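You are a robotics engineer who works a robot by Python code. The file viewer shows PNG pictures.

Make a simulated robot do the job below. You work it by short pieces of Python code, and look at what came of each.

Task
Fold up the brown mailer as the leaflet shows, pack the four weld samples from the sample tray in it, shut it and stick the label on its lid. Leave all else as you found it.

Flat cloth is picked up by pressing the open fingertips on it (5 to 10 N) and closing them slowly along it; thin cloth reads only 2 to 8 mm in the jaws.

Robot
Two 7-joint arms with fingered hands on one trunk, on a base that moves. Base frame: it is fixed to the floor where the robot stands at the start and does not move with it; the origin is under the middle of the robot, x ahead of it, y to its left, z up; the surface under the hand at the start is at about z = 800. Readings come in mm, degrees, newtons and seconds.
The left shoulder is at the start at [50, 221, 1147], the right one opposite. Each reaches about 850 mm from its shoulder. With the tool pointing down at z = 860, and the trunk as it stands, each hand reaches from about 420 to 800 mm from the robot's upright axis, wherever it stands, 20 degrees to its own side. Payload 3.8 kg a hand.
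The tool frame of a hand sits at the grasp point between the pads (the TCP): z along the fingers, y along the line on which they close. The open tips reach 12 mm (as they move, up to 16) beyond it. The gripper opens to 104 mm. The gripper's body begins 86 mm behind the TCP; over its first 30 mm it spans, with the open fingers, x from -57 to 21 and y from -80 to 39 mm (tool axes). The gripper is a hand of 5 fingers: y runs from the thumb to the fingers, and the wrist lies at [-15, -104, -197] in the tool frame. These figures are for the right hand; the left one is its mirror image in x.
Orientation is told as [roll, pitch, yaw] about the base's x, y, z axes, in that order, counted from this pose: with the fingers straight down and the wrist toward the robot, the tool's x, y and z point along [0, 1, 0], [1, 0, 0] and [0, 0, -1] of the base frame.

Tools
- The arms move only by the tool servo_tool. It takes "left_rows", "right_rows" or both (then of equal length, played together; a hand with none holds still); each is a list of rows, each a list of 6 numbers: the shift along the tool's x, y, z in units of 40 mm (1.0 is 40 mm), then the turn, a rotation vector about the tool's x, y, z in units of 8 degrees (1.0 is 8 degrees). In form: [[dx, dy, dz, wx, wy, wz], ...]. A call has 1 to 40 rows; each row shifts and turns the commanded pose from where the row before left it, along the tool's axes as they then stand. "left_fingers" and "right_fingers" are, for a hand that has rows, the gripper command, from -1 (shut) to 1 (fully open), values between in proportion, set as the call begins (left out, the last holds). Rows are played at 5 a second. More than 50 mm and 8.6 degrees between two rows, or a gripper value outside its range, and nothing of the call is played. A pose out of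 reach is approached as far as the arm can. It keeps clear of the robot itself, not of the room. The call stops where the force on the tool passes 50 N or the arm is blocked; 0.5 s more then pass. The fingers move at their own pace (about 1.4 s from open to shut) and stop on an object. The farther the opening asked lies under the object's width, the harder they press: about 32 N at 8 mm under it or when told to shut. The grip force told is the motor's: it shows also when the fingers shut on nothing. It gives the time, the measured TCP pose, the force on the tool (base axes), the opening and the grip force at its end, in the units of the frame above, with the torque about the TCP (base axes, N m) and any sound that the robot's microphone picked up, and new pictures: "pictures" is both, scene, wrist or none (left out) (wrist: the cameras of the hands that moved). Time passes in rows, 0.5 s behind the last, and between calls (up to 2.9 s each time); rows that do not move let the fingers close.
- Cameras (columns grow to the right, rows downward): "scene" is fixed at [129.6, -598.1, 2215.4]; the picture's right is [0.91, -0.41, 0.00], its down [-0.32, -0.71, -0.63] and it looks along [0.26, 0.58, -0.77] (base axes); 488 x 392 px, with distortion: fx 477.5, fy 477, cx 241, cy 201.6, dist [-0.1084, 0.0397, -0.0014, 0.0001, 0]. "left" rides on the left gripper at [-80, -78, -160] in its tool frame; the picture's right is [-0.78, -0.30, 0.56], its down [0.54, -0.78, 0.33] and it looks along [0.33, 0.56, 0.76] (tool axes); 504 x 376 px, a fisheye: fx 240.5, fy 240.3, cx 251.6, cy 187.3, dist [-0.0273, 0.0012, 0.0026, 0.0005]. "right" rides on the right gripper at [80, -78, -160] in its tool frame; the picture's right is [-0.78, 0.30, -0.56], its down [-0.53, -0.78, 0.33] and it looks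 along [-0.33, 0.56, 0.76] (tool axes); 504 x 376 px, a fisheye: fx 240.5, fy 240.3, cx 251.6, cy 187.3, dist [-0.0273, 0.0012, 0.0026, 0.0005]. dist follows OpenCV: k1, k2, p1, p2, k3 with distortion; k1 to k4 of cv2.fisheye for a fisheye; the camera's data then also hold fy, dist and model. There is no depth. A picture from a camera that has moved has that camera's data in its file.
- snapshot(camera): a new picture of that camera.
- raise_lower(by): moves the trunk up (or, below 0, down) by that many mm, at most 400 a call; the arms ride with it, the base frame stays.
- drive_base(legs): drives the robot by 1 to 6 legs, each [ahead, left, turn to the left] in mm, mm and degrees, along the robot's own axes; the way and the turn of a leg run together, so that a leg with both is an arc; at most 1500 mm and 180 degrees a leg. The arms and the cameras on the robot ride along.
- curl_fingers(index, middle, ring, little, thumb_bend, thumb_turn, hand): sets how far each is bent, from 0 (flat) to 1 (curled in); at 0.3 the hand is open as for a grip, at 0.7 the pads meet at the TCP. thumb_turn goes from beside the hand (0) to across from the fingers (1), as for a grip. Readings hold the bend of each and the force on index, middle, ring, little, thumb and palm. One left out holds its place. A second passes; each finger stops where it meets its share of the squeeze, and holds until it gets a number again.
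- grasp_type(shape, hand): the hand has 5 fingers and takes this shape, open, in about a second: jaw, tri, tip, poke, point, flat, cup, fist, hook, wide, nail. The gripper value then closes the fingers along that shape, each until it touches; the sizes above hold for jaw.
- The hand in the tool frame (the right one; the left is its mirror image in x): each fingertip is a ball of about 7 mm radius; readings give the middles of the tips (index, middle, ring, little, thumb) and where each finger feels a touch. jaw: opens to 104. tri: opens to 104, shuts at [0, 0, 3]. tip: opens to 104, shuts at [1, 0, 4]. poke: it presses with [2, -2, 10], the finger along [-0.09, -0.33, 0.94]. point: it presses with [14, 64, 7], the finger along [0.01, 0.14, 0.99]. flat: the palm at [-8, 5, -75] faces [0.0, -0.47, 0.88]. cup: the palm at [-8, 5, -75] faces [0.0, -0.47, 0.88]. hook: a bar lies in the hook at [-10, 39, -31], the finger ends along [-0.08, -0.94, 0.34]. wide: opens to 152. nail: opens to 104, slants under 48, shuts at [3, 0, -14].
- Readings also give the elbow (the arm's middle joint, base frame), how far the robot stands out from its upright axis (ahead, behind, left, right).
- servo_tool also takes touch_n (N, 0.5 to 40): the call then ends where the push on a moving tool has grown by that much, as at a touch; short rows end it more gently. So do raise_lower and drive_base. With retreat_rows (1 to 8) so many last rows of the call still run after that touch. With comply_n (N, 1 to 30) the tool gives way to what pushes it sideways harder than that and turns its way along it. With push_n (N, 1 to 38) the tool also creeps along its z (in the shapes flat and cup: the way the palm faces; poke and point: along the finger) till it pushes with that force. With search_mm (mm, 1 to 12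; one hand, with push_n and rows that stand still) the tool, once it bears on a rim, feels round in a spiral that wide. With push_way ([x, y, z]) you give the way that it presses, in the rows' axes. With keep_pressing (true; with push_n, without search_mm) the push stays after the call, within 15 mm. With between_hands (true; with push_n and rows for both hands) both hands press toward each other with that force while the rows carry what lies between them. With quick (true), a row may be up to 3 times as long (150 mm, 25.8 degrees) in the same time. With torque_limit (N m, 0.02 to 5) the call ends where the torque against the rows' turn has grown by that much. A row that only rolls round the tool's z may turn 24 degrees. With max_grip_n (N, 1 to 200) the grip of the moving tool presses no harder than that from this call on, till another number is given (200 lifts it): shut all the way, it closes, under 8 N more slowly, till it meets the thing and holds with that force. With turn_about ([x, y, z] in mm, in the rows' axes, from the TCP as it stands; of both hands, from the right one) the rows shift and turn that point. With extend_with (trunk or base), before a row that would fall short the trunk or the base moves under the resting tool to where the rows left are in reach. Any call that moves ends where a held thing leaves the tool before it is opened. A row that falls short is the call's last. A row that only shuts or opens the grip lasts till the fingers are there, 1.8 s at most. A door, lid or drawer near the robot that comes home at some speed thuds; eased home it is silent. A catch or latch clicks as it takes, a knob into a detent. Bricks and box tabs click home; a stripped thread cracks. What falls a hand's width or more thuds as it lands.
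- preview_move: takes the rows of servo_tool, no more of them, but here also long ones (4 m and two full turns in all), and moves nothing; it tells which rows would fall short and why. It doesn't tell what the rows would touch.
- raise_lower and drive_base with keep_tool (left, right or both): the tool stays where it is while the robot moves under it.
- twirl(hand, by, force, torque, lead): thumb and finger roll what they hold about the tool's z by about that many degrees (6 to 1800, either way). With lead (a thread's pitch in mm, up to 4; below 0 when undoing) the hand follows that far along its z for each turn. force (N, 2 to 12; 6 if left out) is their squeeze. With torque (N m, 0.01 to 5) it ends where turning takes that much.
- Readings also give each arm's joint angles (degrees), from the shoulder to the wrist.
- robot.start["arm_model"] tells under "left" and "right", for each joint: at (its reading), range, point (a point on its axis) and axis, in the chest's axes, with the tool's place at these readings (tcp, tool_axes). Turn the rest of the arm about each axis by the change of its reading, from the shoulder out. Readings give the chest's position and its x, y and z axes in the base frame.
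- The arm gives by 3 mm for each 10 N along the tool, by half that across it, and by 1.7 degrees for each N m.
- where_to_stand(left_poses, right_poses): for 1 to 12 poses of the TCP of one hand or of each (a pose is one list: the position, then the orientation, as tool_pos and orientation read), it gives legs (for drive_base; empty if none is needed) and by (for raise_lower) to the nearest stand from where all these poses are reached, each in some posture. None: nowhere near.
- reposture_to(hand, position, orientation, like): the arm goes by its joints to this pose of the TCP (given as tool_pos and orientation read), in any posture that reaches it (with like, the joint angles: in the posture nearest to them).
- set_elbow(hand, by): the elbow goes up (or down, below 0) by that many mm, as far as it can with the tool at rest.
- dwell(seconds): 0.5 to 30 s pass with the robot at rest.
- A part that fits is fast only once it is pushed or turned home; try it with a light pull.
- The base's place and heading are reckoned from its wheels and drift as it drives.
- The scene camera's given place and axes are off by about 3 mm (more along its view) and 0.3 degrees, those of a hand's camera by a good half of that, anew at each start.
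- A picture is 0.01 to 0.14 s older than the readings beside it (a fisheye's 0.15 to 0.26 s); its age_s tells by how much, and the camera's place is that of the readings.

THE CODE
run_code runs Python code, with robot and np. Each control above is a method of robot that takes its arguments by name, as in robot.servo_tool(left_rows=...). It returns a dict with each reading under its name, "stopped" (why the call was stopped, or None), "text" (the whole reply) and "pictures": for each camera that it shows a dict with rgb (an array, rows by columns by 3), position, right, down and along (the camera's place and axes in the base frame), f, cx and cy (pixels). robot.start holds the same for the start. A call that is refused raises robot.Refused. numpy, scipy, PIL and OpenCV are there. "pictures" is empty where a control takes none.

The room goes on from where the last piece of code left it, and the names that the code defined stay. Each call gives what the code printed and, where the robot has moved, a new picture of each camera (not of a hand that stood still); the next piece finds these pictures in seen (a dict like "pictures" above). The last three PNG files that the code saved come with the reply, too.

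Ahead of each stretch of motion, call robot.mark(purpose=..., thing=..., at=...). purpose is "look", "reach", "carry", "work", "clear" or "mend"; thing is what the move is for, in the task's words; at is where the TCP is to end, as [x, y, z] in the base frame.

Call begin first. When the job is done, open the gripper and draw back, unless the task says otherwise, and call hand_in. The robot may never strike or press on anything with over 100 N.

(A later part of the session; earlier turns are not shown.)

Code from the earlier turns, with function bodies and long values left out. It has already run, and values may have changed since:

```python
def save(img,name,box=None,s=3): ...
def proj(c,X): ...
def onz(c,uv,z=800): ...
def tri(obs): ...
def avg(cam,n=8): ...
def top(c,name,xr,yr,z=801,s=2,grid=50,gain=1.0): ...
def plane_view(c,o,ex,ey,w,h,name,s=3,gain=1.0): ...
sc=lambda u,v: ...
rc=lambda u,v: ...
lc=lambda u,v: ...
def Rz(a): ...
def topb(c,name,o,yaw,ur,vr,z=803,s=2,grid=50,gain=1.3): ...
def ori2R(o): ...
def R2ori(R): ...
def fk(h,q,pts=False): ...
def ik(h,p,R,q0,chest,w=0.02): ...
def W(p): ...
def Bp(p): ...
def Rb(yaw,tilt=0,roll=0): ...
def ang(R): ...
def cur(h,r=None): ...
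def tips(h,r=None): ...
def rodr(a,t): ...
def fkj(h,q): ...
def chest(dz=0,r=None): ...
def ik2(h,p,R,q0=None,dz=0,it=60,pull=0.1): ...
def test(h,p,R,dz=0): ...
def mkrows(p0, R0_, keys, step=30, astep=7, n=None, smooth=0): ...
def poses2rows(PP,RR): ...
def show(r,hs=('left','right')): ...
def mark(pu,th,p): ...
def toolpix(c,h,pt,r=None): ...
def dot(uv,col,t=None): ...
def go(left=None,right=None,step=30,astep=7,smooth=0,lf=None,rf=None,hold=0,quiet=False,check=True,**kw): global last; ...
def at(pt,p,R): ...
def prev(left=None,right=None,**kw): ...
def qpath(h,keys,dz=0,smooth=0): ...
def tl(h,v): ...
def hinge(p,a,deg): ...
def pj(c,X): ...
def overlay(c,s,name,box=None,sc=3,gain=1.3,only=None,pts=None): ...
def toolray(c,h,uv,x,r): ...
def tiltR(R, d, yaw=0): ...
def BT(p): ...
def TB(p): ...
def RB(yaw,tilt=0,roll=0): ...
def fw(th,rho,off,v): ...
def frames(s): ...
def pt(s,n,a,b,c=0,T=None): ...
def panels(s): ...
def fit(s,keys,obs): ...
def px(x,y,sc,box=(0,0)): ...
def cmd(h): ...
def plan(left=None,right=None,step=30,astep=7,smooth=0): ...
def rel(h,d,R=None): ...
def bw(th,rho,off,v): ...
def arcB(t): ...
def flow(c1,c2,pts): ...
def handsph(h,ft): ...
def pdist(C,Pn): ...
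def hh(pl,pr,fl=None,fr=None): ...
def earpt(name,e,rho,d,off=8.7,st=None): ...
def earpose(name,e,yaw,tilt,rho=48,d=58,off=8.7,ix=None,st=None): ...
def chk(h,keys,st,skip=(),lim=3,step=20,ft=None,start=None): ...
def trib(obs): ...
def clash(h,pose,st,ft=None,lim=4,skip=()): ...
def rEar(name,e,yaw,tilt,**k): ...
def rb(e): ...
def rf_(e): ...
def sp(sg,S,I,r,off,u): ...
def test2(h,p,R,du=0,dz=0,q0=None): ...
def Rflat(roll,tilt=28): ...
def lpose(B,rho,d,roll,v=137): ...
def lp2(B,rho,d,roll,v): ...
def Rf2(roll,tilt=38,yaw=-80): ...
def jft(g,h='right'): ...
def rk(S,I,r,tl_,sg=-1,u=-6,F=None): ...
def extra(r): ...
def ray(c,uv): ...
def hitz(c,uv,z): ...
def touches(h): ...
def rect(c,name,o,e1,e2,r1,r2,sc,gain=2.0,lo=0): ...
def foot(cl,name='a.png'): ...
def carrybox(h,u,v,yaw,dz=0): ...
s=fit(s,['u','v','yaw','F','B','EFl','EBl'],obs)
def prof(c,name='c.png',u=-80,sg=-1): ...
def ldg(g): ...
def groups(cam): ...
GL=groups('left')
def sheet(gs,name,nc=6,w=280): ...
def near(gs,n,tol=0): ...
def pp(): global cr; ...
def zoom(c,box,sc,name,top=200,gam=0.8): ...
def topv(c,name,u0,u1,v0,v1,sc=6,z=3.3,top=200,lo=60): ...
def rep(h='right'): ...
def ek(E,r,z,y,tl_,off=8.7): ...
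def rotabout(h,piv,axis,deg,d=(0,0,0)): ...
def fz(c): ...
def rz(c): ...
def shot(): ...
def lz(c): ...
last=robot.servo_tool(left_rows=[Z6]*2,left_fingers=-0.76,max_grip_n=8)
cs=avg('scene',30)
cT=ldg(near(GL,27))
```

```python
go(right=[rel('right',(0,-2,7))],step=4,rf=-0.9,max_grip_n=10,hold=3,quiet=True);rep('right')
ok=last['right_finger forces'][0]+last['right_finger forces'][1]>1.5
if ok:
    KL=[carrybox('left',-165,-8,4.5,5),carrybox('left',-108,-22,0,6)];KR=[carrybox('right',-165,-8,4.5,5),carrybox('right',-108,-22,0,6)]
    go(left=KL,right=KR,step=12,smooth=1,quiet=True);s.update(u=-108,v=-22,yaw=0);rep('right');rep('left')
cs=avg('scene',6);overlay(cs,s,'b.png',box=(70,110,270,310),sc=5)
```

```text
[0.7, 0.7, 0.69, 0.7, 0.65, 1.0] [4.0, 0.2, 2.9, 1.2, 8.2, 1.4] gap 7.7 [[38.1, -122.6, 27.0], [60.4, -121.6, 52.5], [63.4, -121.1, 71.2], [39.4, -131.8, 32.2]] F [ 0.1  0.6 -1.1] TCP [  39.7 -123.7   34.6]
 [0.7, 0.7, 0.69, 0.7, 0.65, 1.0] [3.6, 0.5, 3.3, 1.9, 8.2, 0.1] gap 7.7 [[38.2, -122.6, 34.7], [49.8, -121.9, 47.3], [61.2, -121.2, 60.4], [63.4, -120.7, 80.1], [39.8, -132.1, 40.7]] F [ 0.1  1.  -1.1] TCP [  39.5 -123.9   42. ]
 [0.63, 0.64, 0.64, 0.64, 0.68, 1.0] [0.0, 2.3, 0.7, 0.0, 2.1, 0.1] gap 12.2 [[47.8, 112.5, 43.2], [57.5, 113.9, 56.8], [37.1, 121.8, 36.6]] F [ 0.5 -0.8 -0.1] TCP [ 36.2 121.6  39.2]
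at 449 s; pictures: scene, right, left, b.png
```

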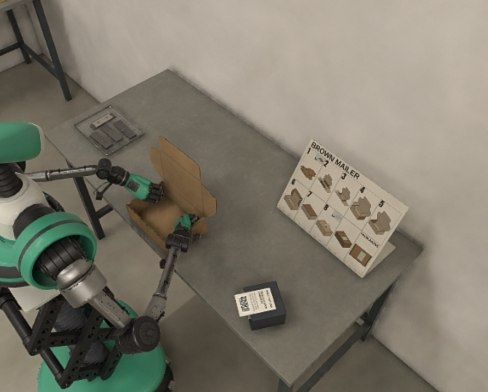

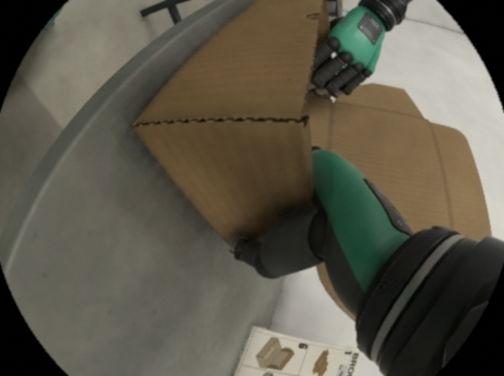

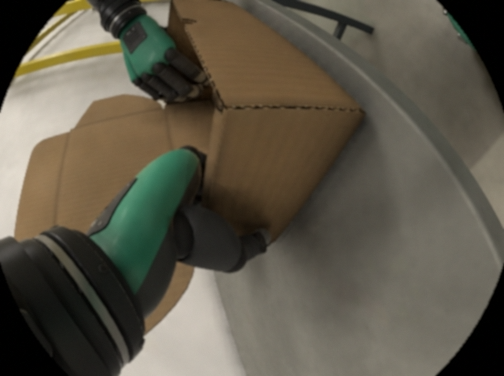

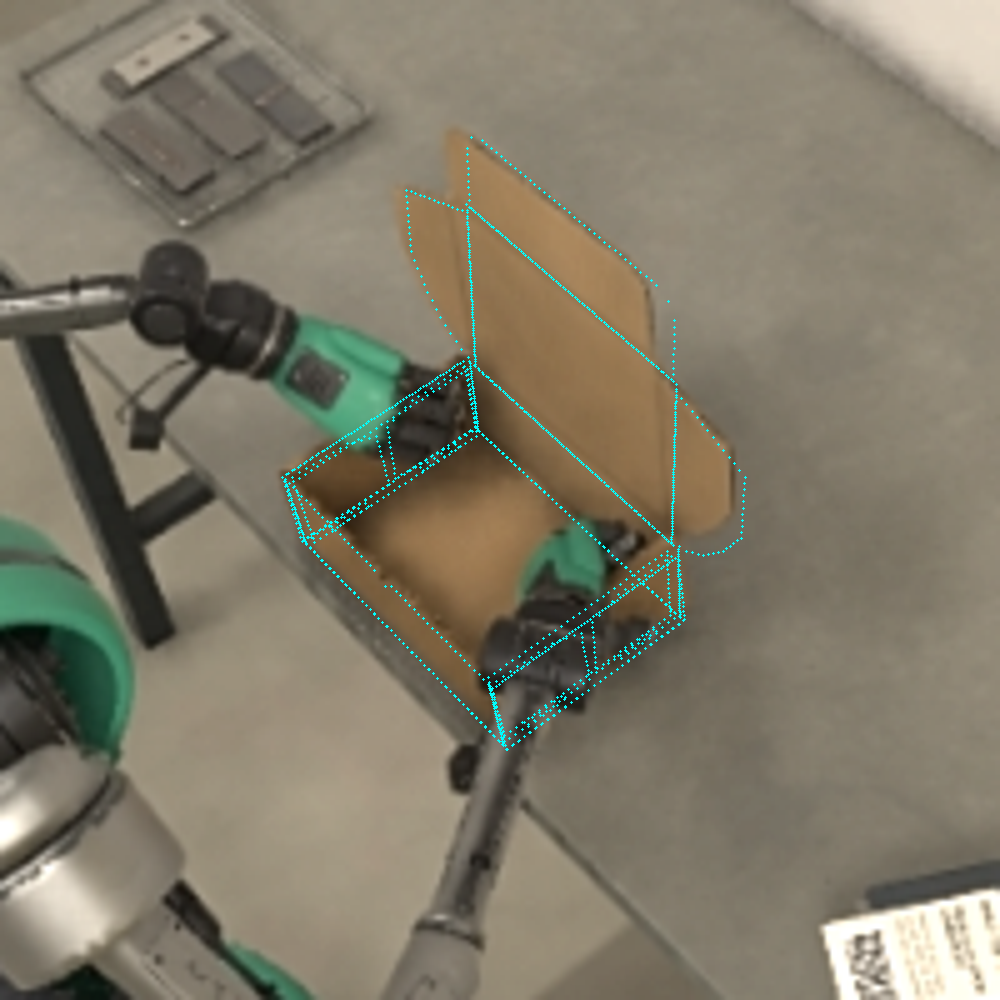

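```python
mark('carry','the brown mailer',cur('left')[0]+[0,245,0])
last=robot.drive_base(legs=[[0,245,0]]);show(last);print(extra(last),last['robot x, y, heading'],Bp([*last['robot x, y, heading'][:2],800]))
s.update(u=-106,v=223)
cs=avg('scene',8);overlay(cs,s,'b.png',box=(50,80,250,280),sc=5)
```

```text
t 451.4 stopped None
left [-68.6 345.7  39.8] [-87.8  -1.   41.7] F [-0.  -1.6  0.7] gap 11.5 ff [0.0, 2.0, 0.6, 0.0, 0.8, 0.0] q [8, 36, -31, 108, 45, -40, -72]
right [-65.8  98.8  42.1] [ 84.3  -2.3 -43.3] F [-0.2  0.8 -1.7] gap 7.9 ff [3.9, 0.5, 3.3, 1.8, 8.0, 0.2] q [9, 43, -33, 108, 45, -36, -68]
[] [-182.1, 574.5, 18.2] [-547.48364018  240.8444804     0.        ]
at 451 s; pictures: scene, right, left, b.png
```

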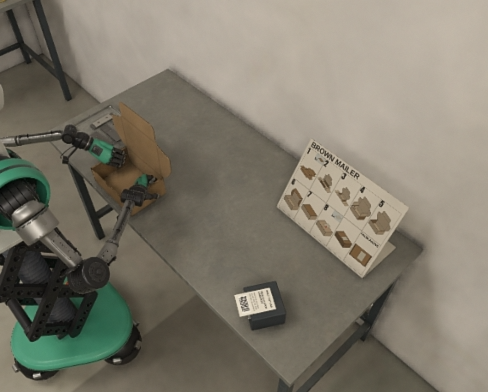

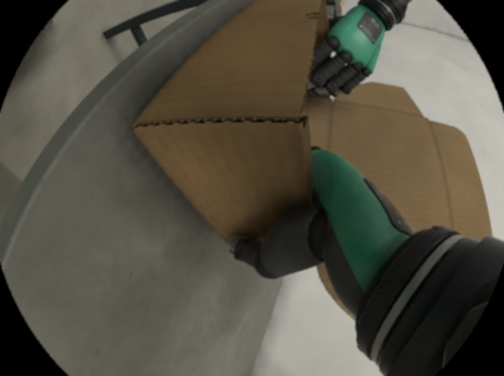

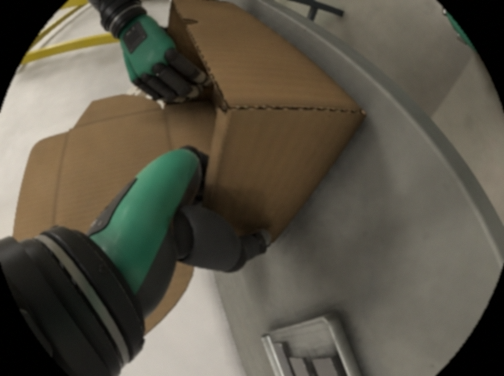

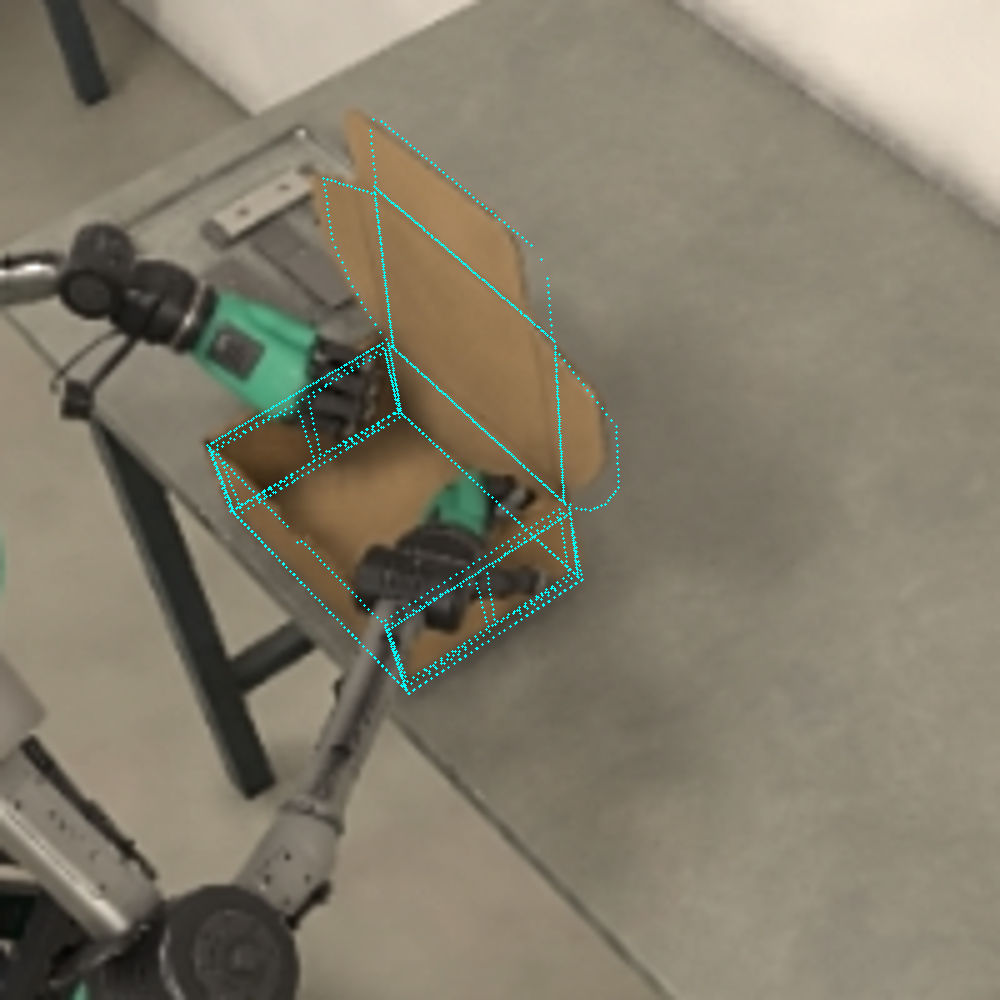

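```python
go(left=[rel('left',(0,0,-5))],right=[rel('right',(0,0,-11))],step=5,quiet=True);rep('left');rep('right')
mark('clear','the brown mailer',[-150,60,130])
def back(h,d): p,R=cmd(h);return (p-R[:,2]*d,R)
kl=back('left',80);kr=back('right',80)
KLa=[back('left',4)+(2,),kl+(28,)];KRa=[back('right',4)+(2,),kr+(28,)]
go(left=KLa,right=KRa,lf=-0.3,rf=-0.3,max_grip_n=200,quiet=True);rep('left');rep('right')
cs=avg('scene',8);overlay(cs,s,'b.png',box=(50,80,250,280),sc=5)
s2=dict(s)
KT=[(np.array([-135,400,135.]),Rb(-60,0,22)),(np.array([-70,500,125.]),Rb(-20,0,5)),(np.array([55,527,75.]),Rb(0))]
chk('left',KT,s,ft=jft(-0.3,'left'),lim=12);prev(left=KT)
```

```text
[0.63, 0.63, 0.64, 0.65, 0.68, 1.0] [0.0, 2.5, 0.7, 0.0, 1.7, 0.0] gap 11.5 [[48.4, 113.0, 37.4], [59.7, 113.5, 52.9], [37.5, 122.1, 32.4]] F [ 1.  -1.1  0. ] TCP [ 37.3 121.7  34.6]
 [0.7, 0.7, 0.69, 0.7, 0.65, 1.0] [5.4, 1.0, 3.1, 0.8, 8.4, 0.8] gap 7.8 [[37.5, -122.3, 23.3], [50.0, -121.4, 35.5], [60.6, -120.3, 48.3], [64.0, -121.3, 67.2], [39.1, -131.2, 28.5]] F [ 0.1  1.5 -0.4] TCP [  39.3 -123.8   30.1]
 [0.56, 0.56, 0.56, 0.56, 0.55, 1.0] [0.1, 0.0, 0.0, 0.1, 0.1, 0.0] gap 37.3 [] F [-0.3  0.   0.4] TCP [-16.9 120.   94. ]
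 [0.56, 0.56, 0.56, 0.56, 0.56, 1.0] [0.0, 0.0, 0.0, 0.0, 0.0, 0.0] gap 36.2 [] F [ 0.1 -0.3  0.7] TCP [ -13.3 -117.6   89.3]
   [-19. 132. 102.] [-82.1  -0.   37.7] ['stl/it 11', 'Il/it 11']
  nearest to other hand ('m1', 'm1', 110)
16 rows: every row is in reach
at 454 s; pictures: scene, right, left, b.png
```

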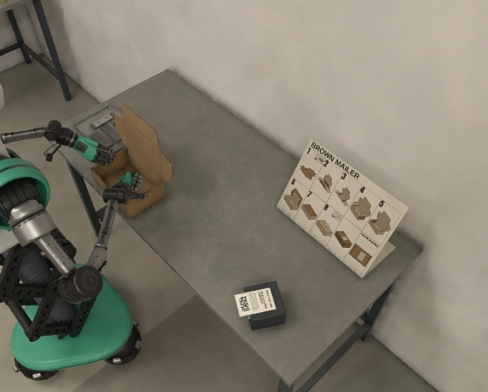

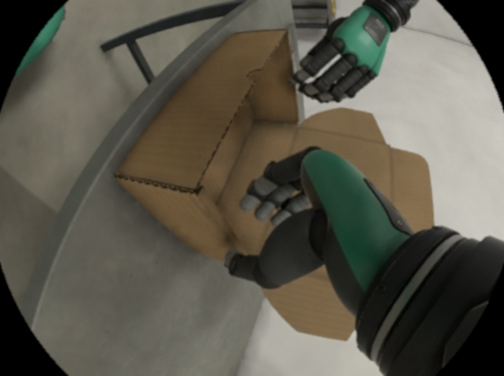

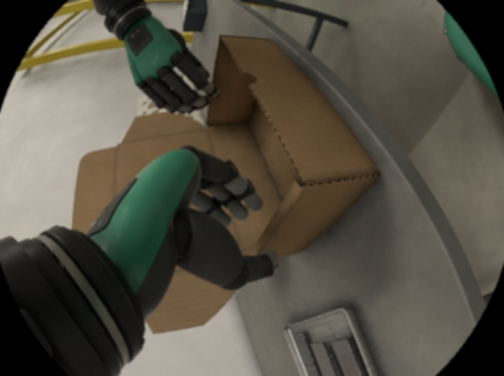

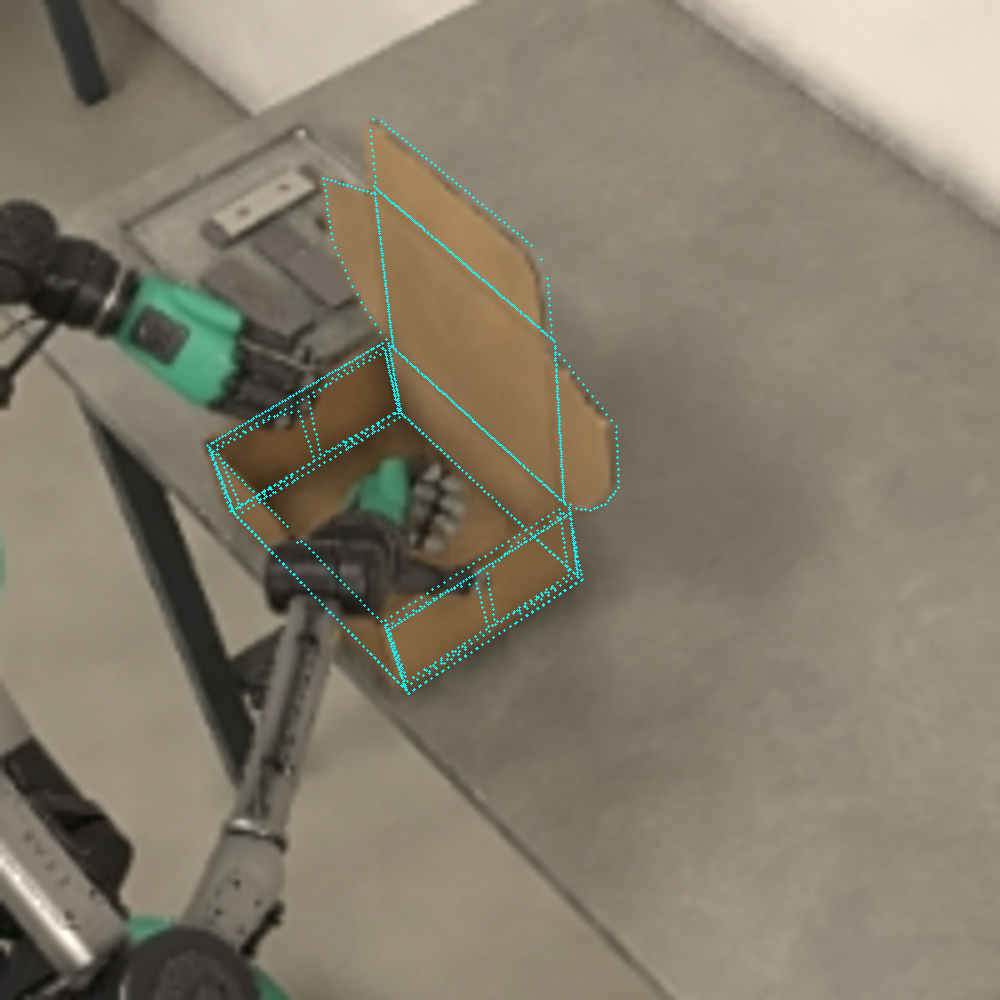

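```python
cL0=avg('left',16);cR0=avg('right',10)
KT=[(np.array([-135,395,150.]),Rb(-62,0,24)),(np.array([-70,505,150.]),Rb(-20,0,5)),(np.array([55,545,125.]),Rb(0))]
KP=[(np.array([-135,70,150.]),Rb(72,3,-28)),(np.array([-125,5,235.]),Rb(50,10,0))]
chk('right',KP,s,ft=jft(-0.3),lim=12)
mark('reach','weld sample with the butt weld',[71,523,12])
go(left=KT,right=KP,step=34,smooth=2)
last=robot.raise_lower(by=-50);show(last)
last=robot.grasp_type(shape='tri',hand='left');print(last['left_fingertips'])
cl=avg('left',16);cr=avg('right',8)
topv(cl,'a.png',-110,160,410,750,sc=4,z=8,top=190,lo=20);topv(cL0,'b.png',-110,160,410,750,sc=4,z=8,top=190,lo=20);overlay(cr,s,'c.png',sc=2.5,gain=1.5)
```

```text
[ -13. -118.   89.] [ 84.3  -2.  -43.1] ['Sr/tt 12', 'str/tt 12']
  nearest to other hand ('m1', 'm1', 109)
t 457.8 stopped None
left [ 56.3 543.7 125.1] [ 0.  -0.  -0.2] F [-0.9  0.4  0.1] gap 36.8 ff [0.1, 0.1, 0.0, 0.0, 0.1, 0.0] q [31, 21, -4, 85, 20, -75, 3]
right [-125.8    5.3  236.1] [50.2  9.8 -0.3] F [ 0.3  0.1 -1.2] gap 36.2 ff [0.0, 0.0, 0.0, 0.0, 0.0, 0.1] q [6, 57, 4, 123, 82, -70, -23]
t 459.0 stopped None
left [ 55.7 545.7  76.3] [ 0.   0.3 -0.1] F [ 0.1 -0.7 -0.2] gap 36.8 ff [0.0, 0.0, 0.0, 0.1, 0.1, 0.1] q [31, 23, -5, 89, 22, -76, 4]
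right [-124.3    6.6  187.2] [50.3  9.8 -0.1] F [ 0.6 -0.5 -0.2] gap 36.2 ff [0.0, 0.1, 0.1, 0.0, 0.0, 0.0] q [4, 59, 6, 125, 84, -68, -22]
[[-8.5, 58.0, 3.2], [9.5, 59.2, 3.5], [25.0, -7.8, -51.4], [36.4, -9.6, -57.3], [0.0, -58.8, 2.1]]
at 460 s; pictures: scene, right, left, a.png, b.png, c.png
```

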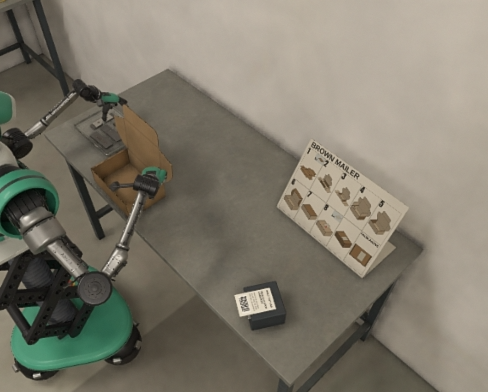

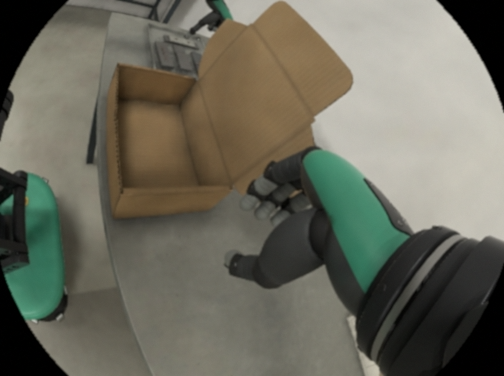

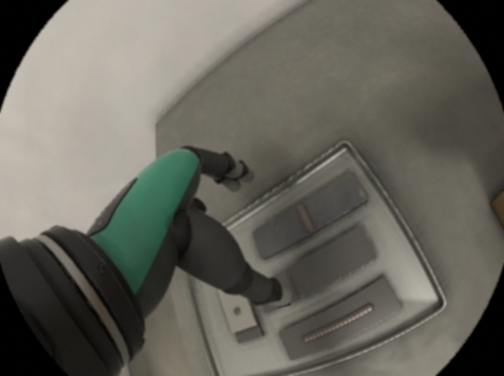

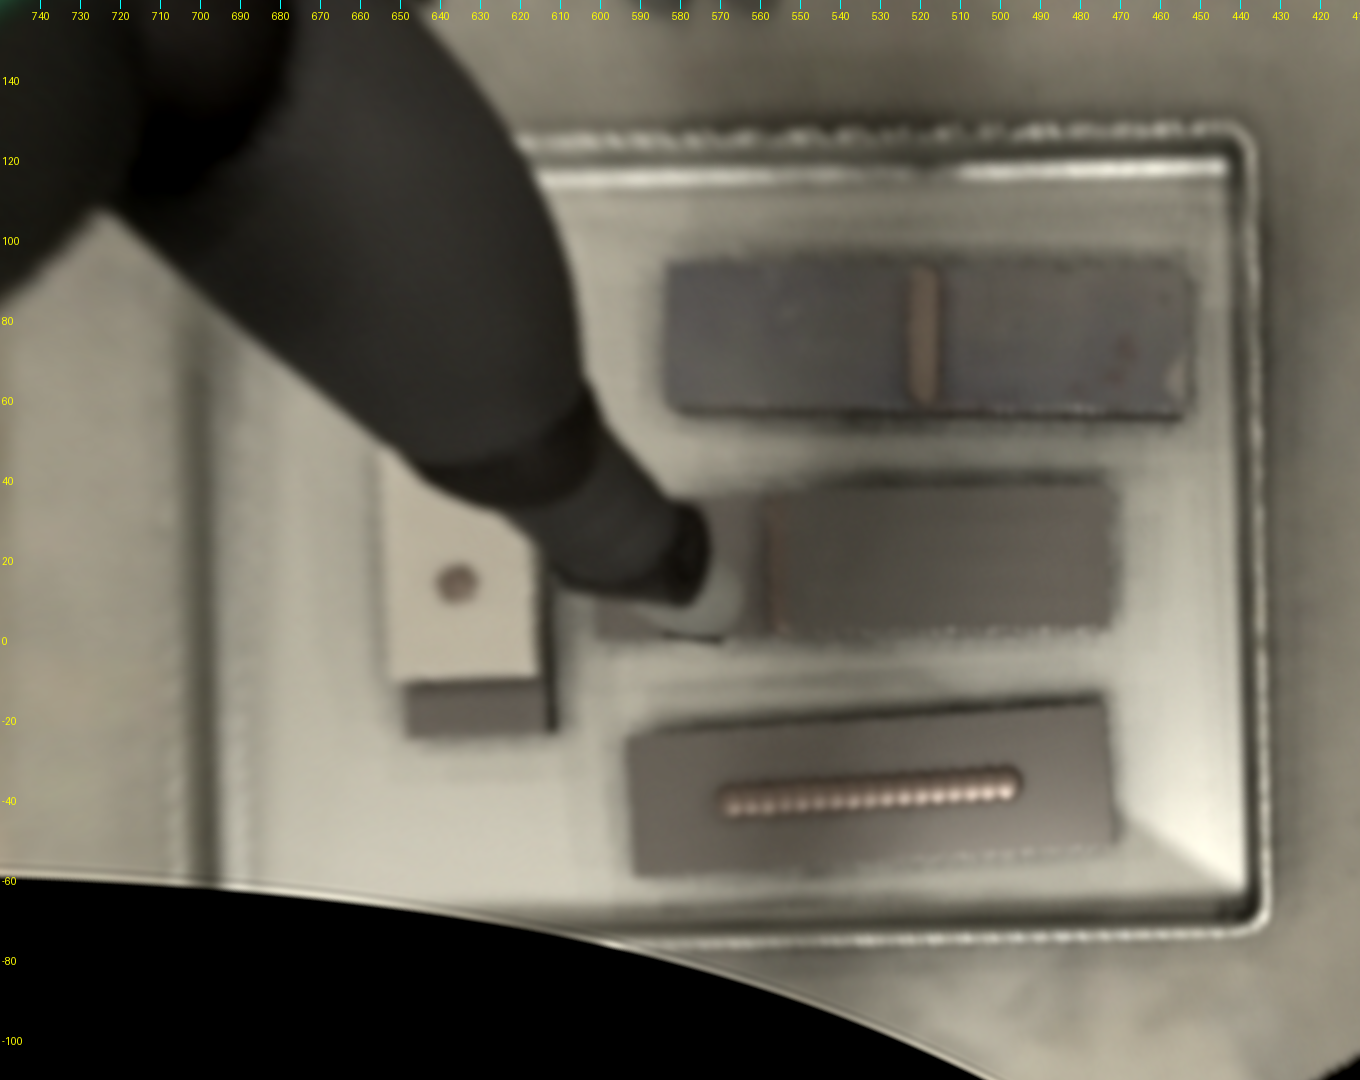

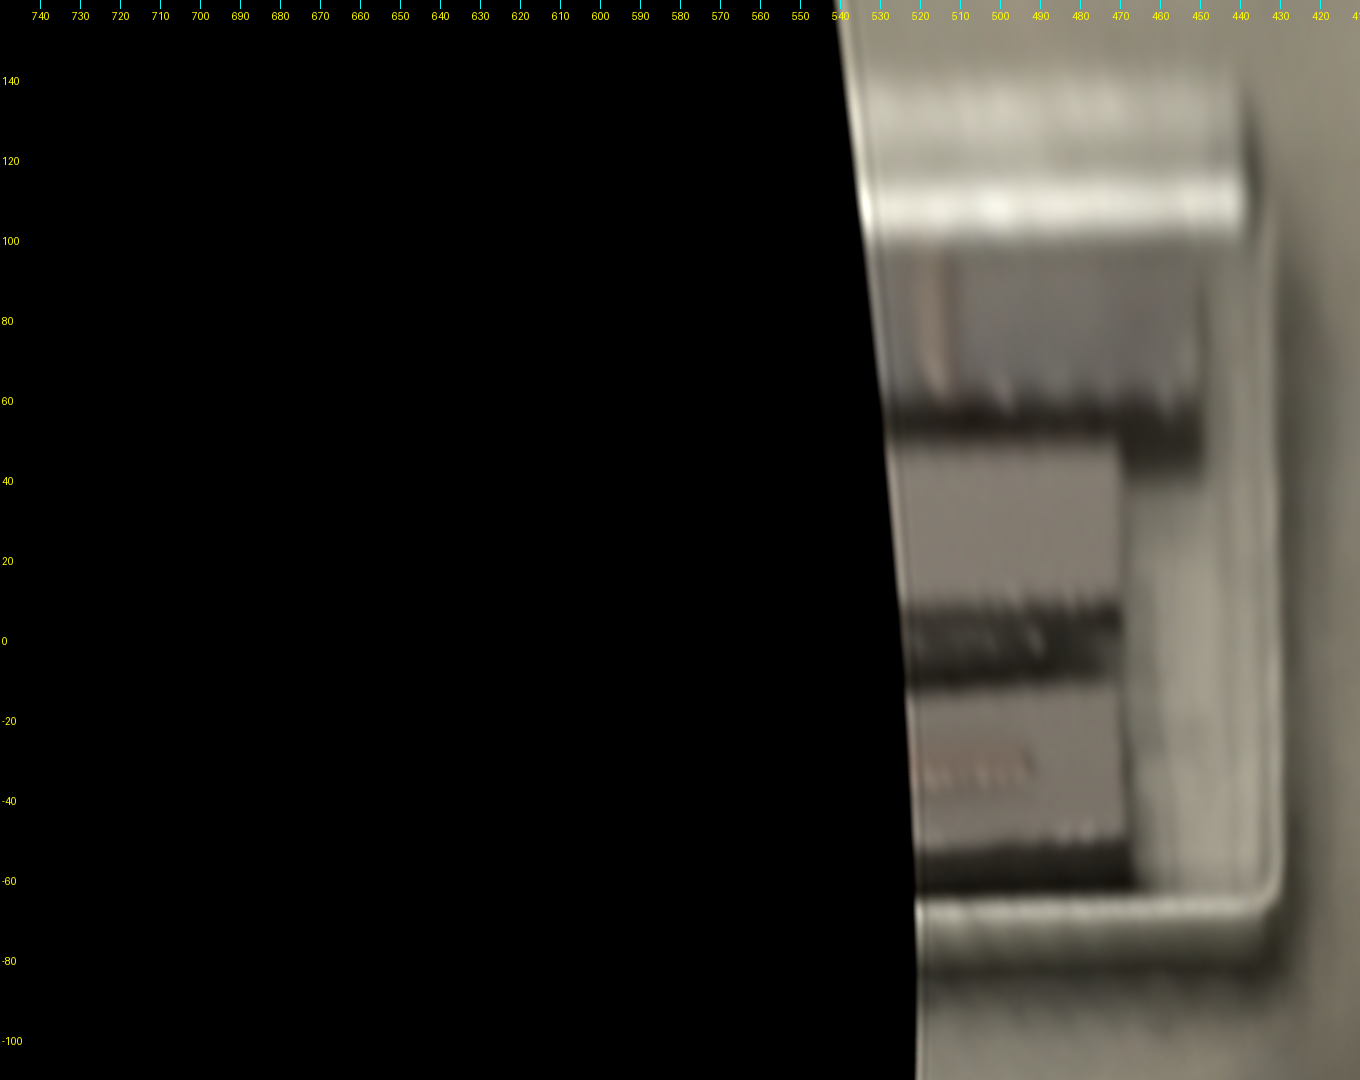

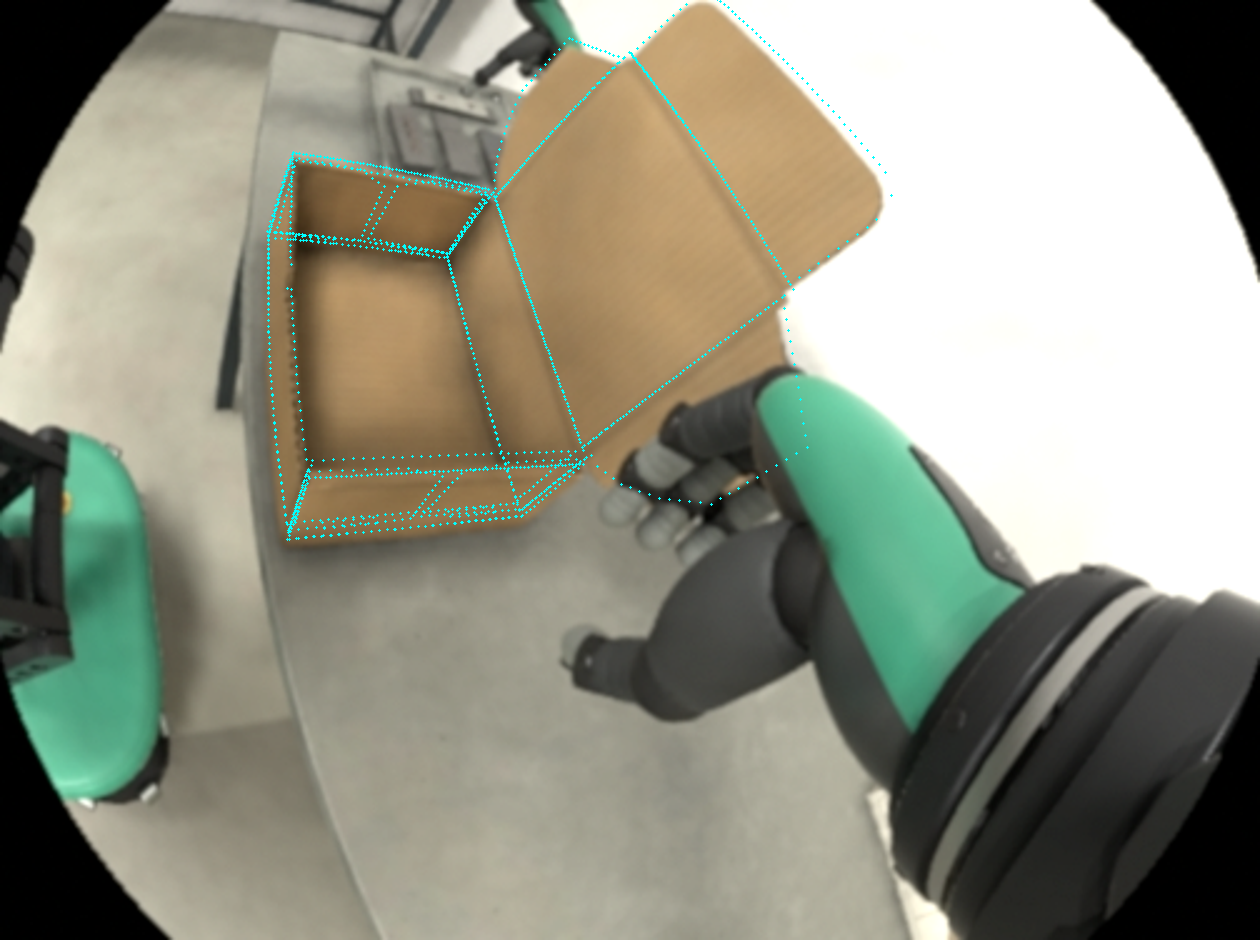

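```python
SM={'C':(75.6,518.5,-0.7),'B':(19.7,536,1.3),'A':(-37.5,532.3,3.9)}
u_,v_,y_=SM['C']
go(left=[(np.array([u_-2,v_+2,45.]),Rb(y_)),(np.array([u_,v_,27.]),Rb(y_),10)],step=18,lf=-0.17,hold=1);print(last['left_fingertips'],tips('left').round(1))
cl=avg('left',8);overlay(cl,None,'a.png',box=(150,100,420,330),sc=4,gain=1.5,pts=[[u_+a,v_+b,9.3] for a in (-18.5,18.5) for b in (-65,65)]+[list(x*[1,1,0]+[0,0,8.5]) for x in tips('left')[[0,1,4]]])
```

```text
t 461.6 stopped None
left [ 76.1 519.9  26.5] [-0.6 -0.2  0.2] F [-0.6  0.7  0.1] gap 42.2 ff [0.0, 0.0, 0.0, 0.0, 0.0, 0.0] q [33, 19, -8, 79, 18, -68, 5]
[[-8.9, 26.8, 3.4], [8.8, 29.5, 3.4], [25.2, -7.2, -54.8], [36.3, -7.7, -61.8], [-0.2, -28.1, 3.0]] [[102.8 510.8  23. ]
 [105.7 528.4  23. ]
 [ 69.4 545.   81.4]
 [ 69.  556.1  88.5]
 [ 48.  520.   23.6]]
at 462 s; pictures: scene, left, a.png
```

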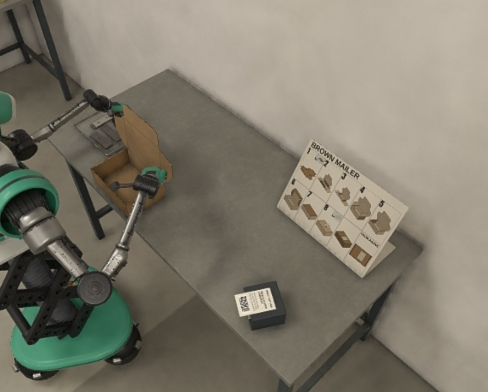

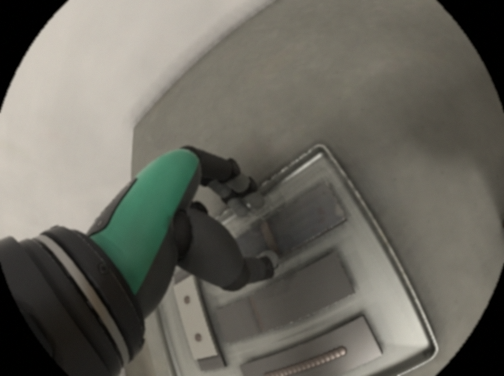

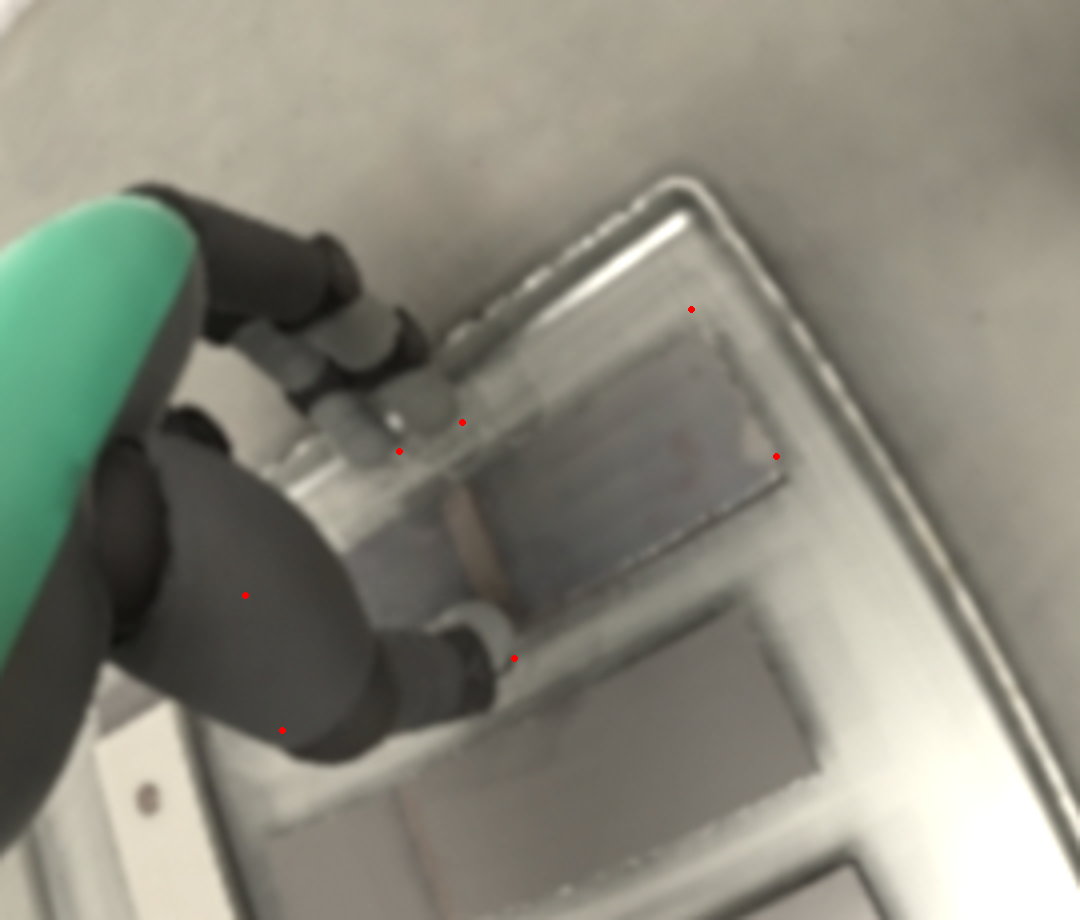

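```python
cl=avg('left',16)
topv(cl,'a.png',-70,130,430,680,sc=5,z=9,top=190,lo=20)
overlay(cl,None,'b.png',box=(200,150,330,290),sc=7,gain=1.5,pts=[list(x) for x in tips('left')[[0,1,4]]]);print(Bp(cl['position']),cur('left')[0]+cur('left')[1]@[-80,-78,-160])
```

```text
[ -1.92014775 439.41206519 186.4       ] [ -2.16257615 440.20033758 186.49107085]
at 462 s; pictures: a.png, b.png
```

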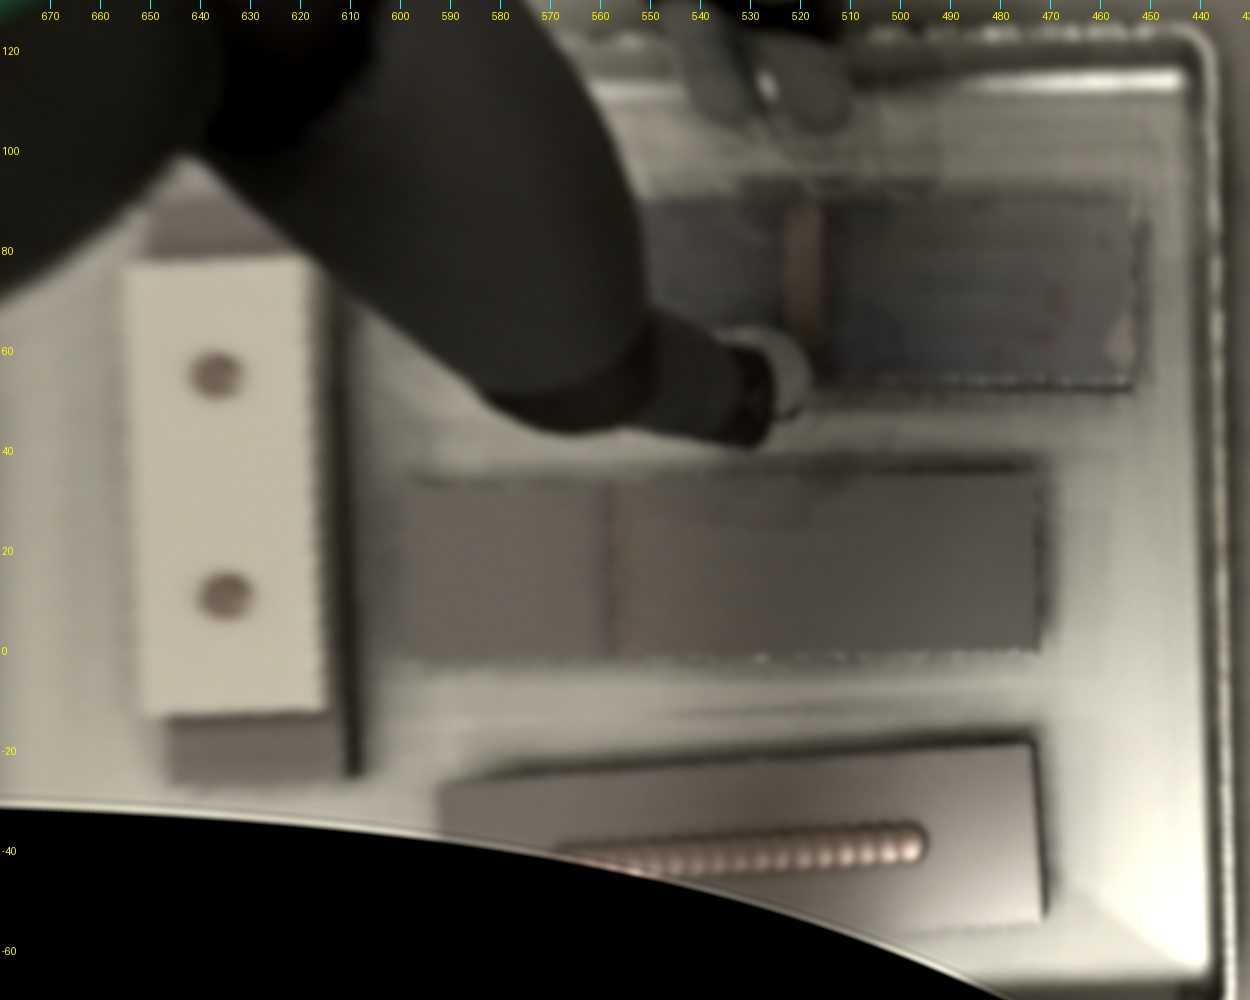

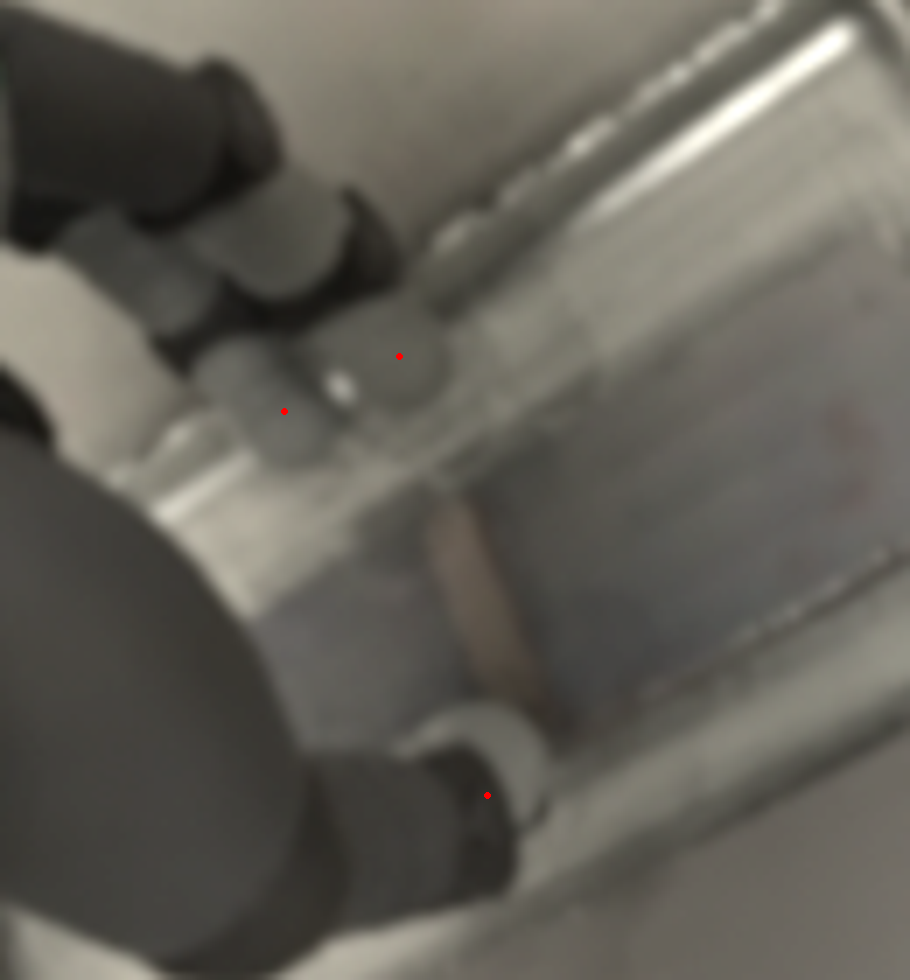

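```python
import inspect
print(s)
rep('left'); rep('right')
```

```text
{'u': -106, 'v': 223, 'yaw': 0, 'F': 89, 'B': 87, 'L': -3, 'EBl': 90, 'Dl': 3.1, 'EFr': 90, 'EFl': 90, 'EBr': 90, 'Sr': 90, 'Ir': 180, 'Sl': 90, 'Il': 180}
 [0.54, 0.53, 0.95, 0.96, 0.54, 1.0] [0.0, 0.0, 0.0, 0.0, 0.0, 0.0] gap 42.2 [] F [-0.6  0.7  0.1] TCP [182.1 296.9  26.5]
 [0.56, 0.56, 0.56, 0.56, 0.56, 1.0] [0.0, 0.1, 0.0, 0.0, 0.1, 0.1] gap 36.2 [] F [-0.3  0.2 -0.3] TCP [ -19.3 -217.6  186.3]
at 462 s; pictures: none, as the robot has not moved
```

```python
cs=avg('scene');cl=avg('left');cr=avg('right')
zoom(cs,(0,40,320,300),3.5,'a.png',top=220)
zoom(cl,(0,0,504,376),2,'b.png',top=220)
overlay(cr,s,'c.png',sc=2)
print(cur('left')[0],ang(cur('left')[1]),cmd('left')[0])
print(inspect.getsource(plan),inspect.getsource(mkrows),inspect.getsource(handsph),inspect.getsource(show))
```

```text
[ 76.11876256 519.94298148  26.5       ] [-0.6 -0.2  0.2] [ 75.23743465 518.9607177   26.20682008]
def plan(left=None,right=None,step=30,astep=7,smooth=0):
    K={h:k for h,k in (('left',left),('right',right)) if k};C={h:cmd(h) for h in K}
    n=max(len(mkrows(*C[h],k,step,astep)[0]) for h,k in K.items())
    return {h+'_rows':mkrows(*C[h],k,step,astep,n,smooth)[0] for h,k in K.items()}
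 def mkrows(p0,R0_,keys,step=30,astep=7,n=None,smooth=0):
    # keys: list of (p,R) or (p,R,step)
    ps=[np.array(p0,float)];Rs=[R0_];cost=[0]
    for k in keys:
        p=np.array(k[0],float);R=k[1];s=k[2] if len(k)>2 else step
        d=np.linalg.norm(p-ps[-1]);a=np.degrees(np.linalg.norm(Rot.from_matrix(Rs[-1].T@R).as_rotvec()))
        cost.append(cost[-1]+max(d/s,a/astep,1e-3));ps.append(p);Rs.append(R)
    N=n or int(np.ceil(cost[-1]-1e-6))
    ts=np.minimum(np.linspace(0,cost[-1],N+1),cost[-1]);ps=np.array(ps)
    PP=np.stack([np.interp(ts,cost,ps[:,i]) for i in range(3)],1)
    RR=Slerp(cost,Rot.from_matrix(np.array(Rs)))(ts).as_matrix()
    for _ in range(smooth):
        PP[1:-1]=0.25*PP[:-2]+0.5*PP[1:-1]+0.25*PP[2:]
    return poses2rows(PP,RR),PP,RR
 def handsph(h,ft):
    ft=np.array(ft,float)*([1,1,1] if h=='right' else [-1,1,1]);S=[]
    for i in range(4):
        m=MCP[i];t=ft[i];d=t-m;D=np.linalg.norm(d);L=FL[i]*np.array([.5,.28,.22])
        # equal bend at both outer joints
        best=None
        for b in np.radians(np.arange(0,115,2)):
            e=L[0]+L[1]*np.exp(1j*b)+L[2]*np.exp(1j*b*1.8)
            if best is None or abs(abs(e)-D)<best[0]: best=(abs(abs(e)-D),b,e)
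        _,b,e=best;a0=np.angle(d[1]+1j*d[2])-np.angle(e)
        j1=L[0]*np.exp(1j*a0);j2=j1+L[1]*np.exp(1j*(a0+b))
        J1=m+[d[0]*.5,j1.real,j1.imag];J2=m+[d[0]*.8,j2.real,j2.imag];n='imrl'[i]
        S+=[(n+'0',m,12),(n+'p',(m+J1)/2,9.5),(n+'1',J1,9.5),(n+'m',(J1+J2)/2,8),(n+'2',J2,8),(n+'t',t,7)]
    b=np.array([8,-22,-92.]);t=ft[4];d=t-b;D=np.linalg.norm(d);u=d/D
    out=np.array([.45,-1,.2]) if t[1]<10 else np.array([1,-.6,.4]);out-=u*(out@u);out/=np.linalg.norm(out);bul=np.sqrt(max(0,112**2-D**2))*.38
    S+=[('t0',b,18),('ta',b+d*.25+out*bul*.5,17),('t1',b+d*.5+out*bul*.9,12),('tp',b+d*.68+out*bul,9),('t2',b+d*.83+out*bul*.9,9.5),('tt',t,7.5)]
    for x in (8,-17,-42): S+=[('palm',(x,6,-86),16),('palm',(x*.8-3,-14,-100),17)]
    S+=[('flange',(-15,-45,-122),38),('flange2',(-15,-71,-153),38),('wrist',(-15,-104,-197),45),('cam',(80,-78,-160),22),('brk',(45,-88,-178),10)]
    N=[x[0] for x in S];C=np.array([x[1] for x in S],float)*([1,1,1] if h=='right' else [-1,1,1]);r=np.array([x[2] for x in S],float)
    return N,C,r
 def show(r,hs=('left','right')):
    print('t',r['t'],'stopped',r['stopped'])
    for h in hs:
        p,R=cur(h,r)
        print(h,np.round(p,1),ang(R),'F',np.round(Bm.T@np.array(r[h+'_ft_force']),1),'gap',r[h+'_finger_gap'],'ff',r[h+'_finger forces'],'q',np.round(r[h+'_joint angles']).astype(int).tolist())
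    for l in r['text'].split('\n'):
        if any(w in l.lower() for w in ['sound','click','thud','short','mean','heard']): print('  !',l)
at 462 s; pictures: scene, a.png, b.png, c.png
```

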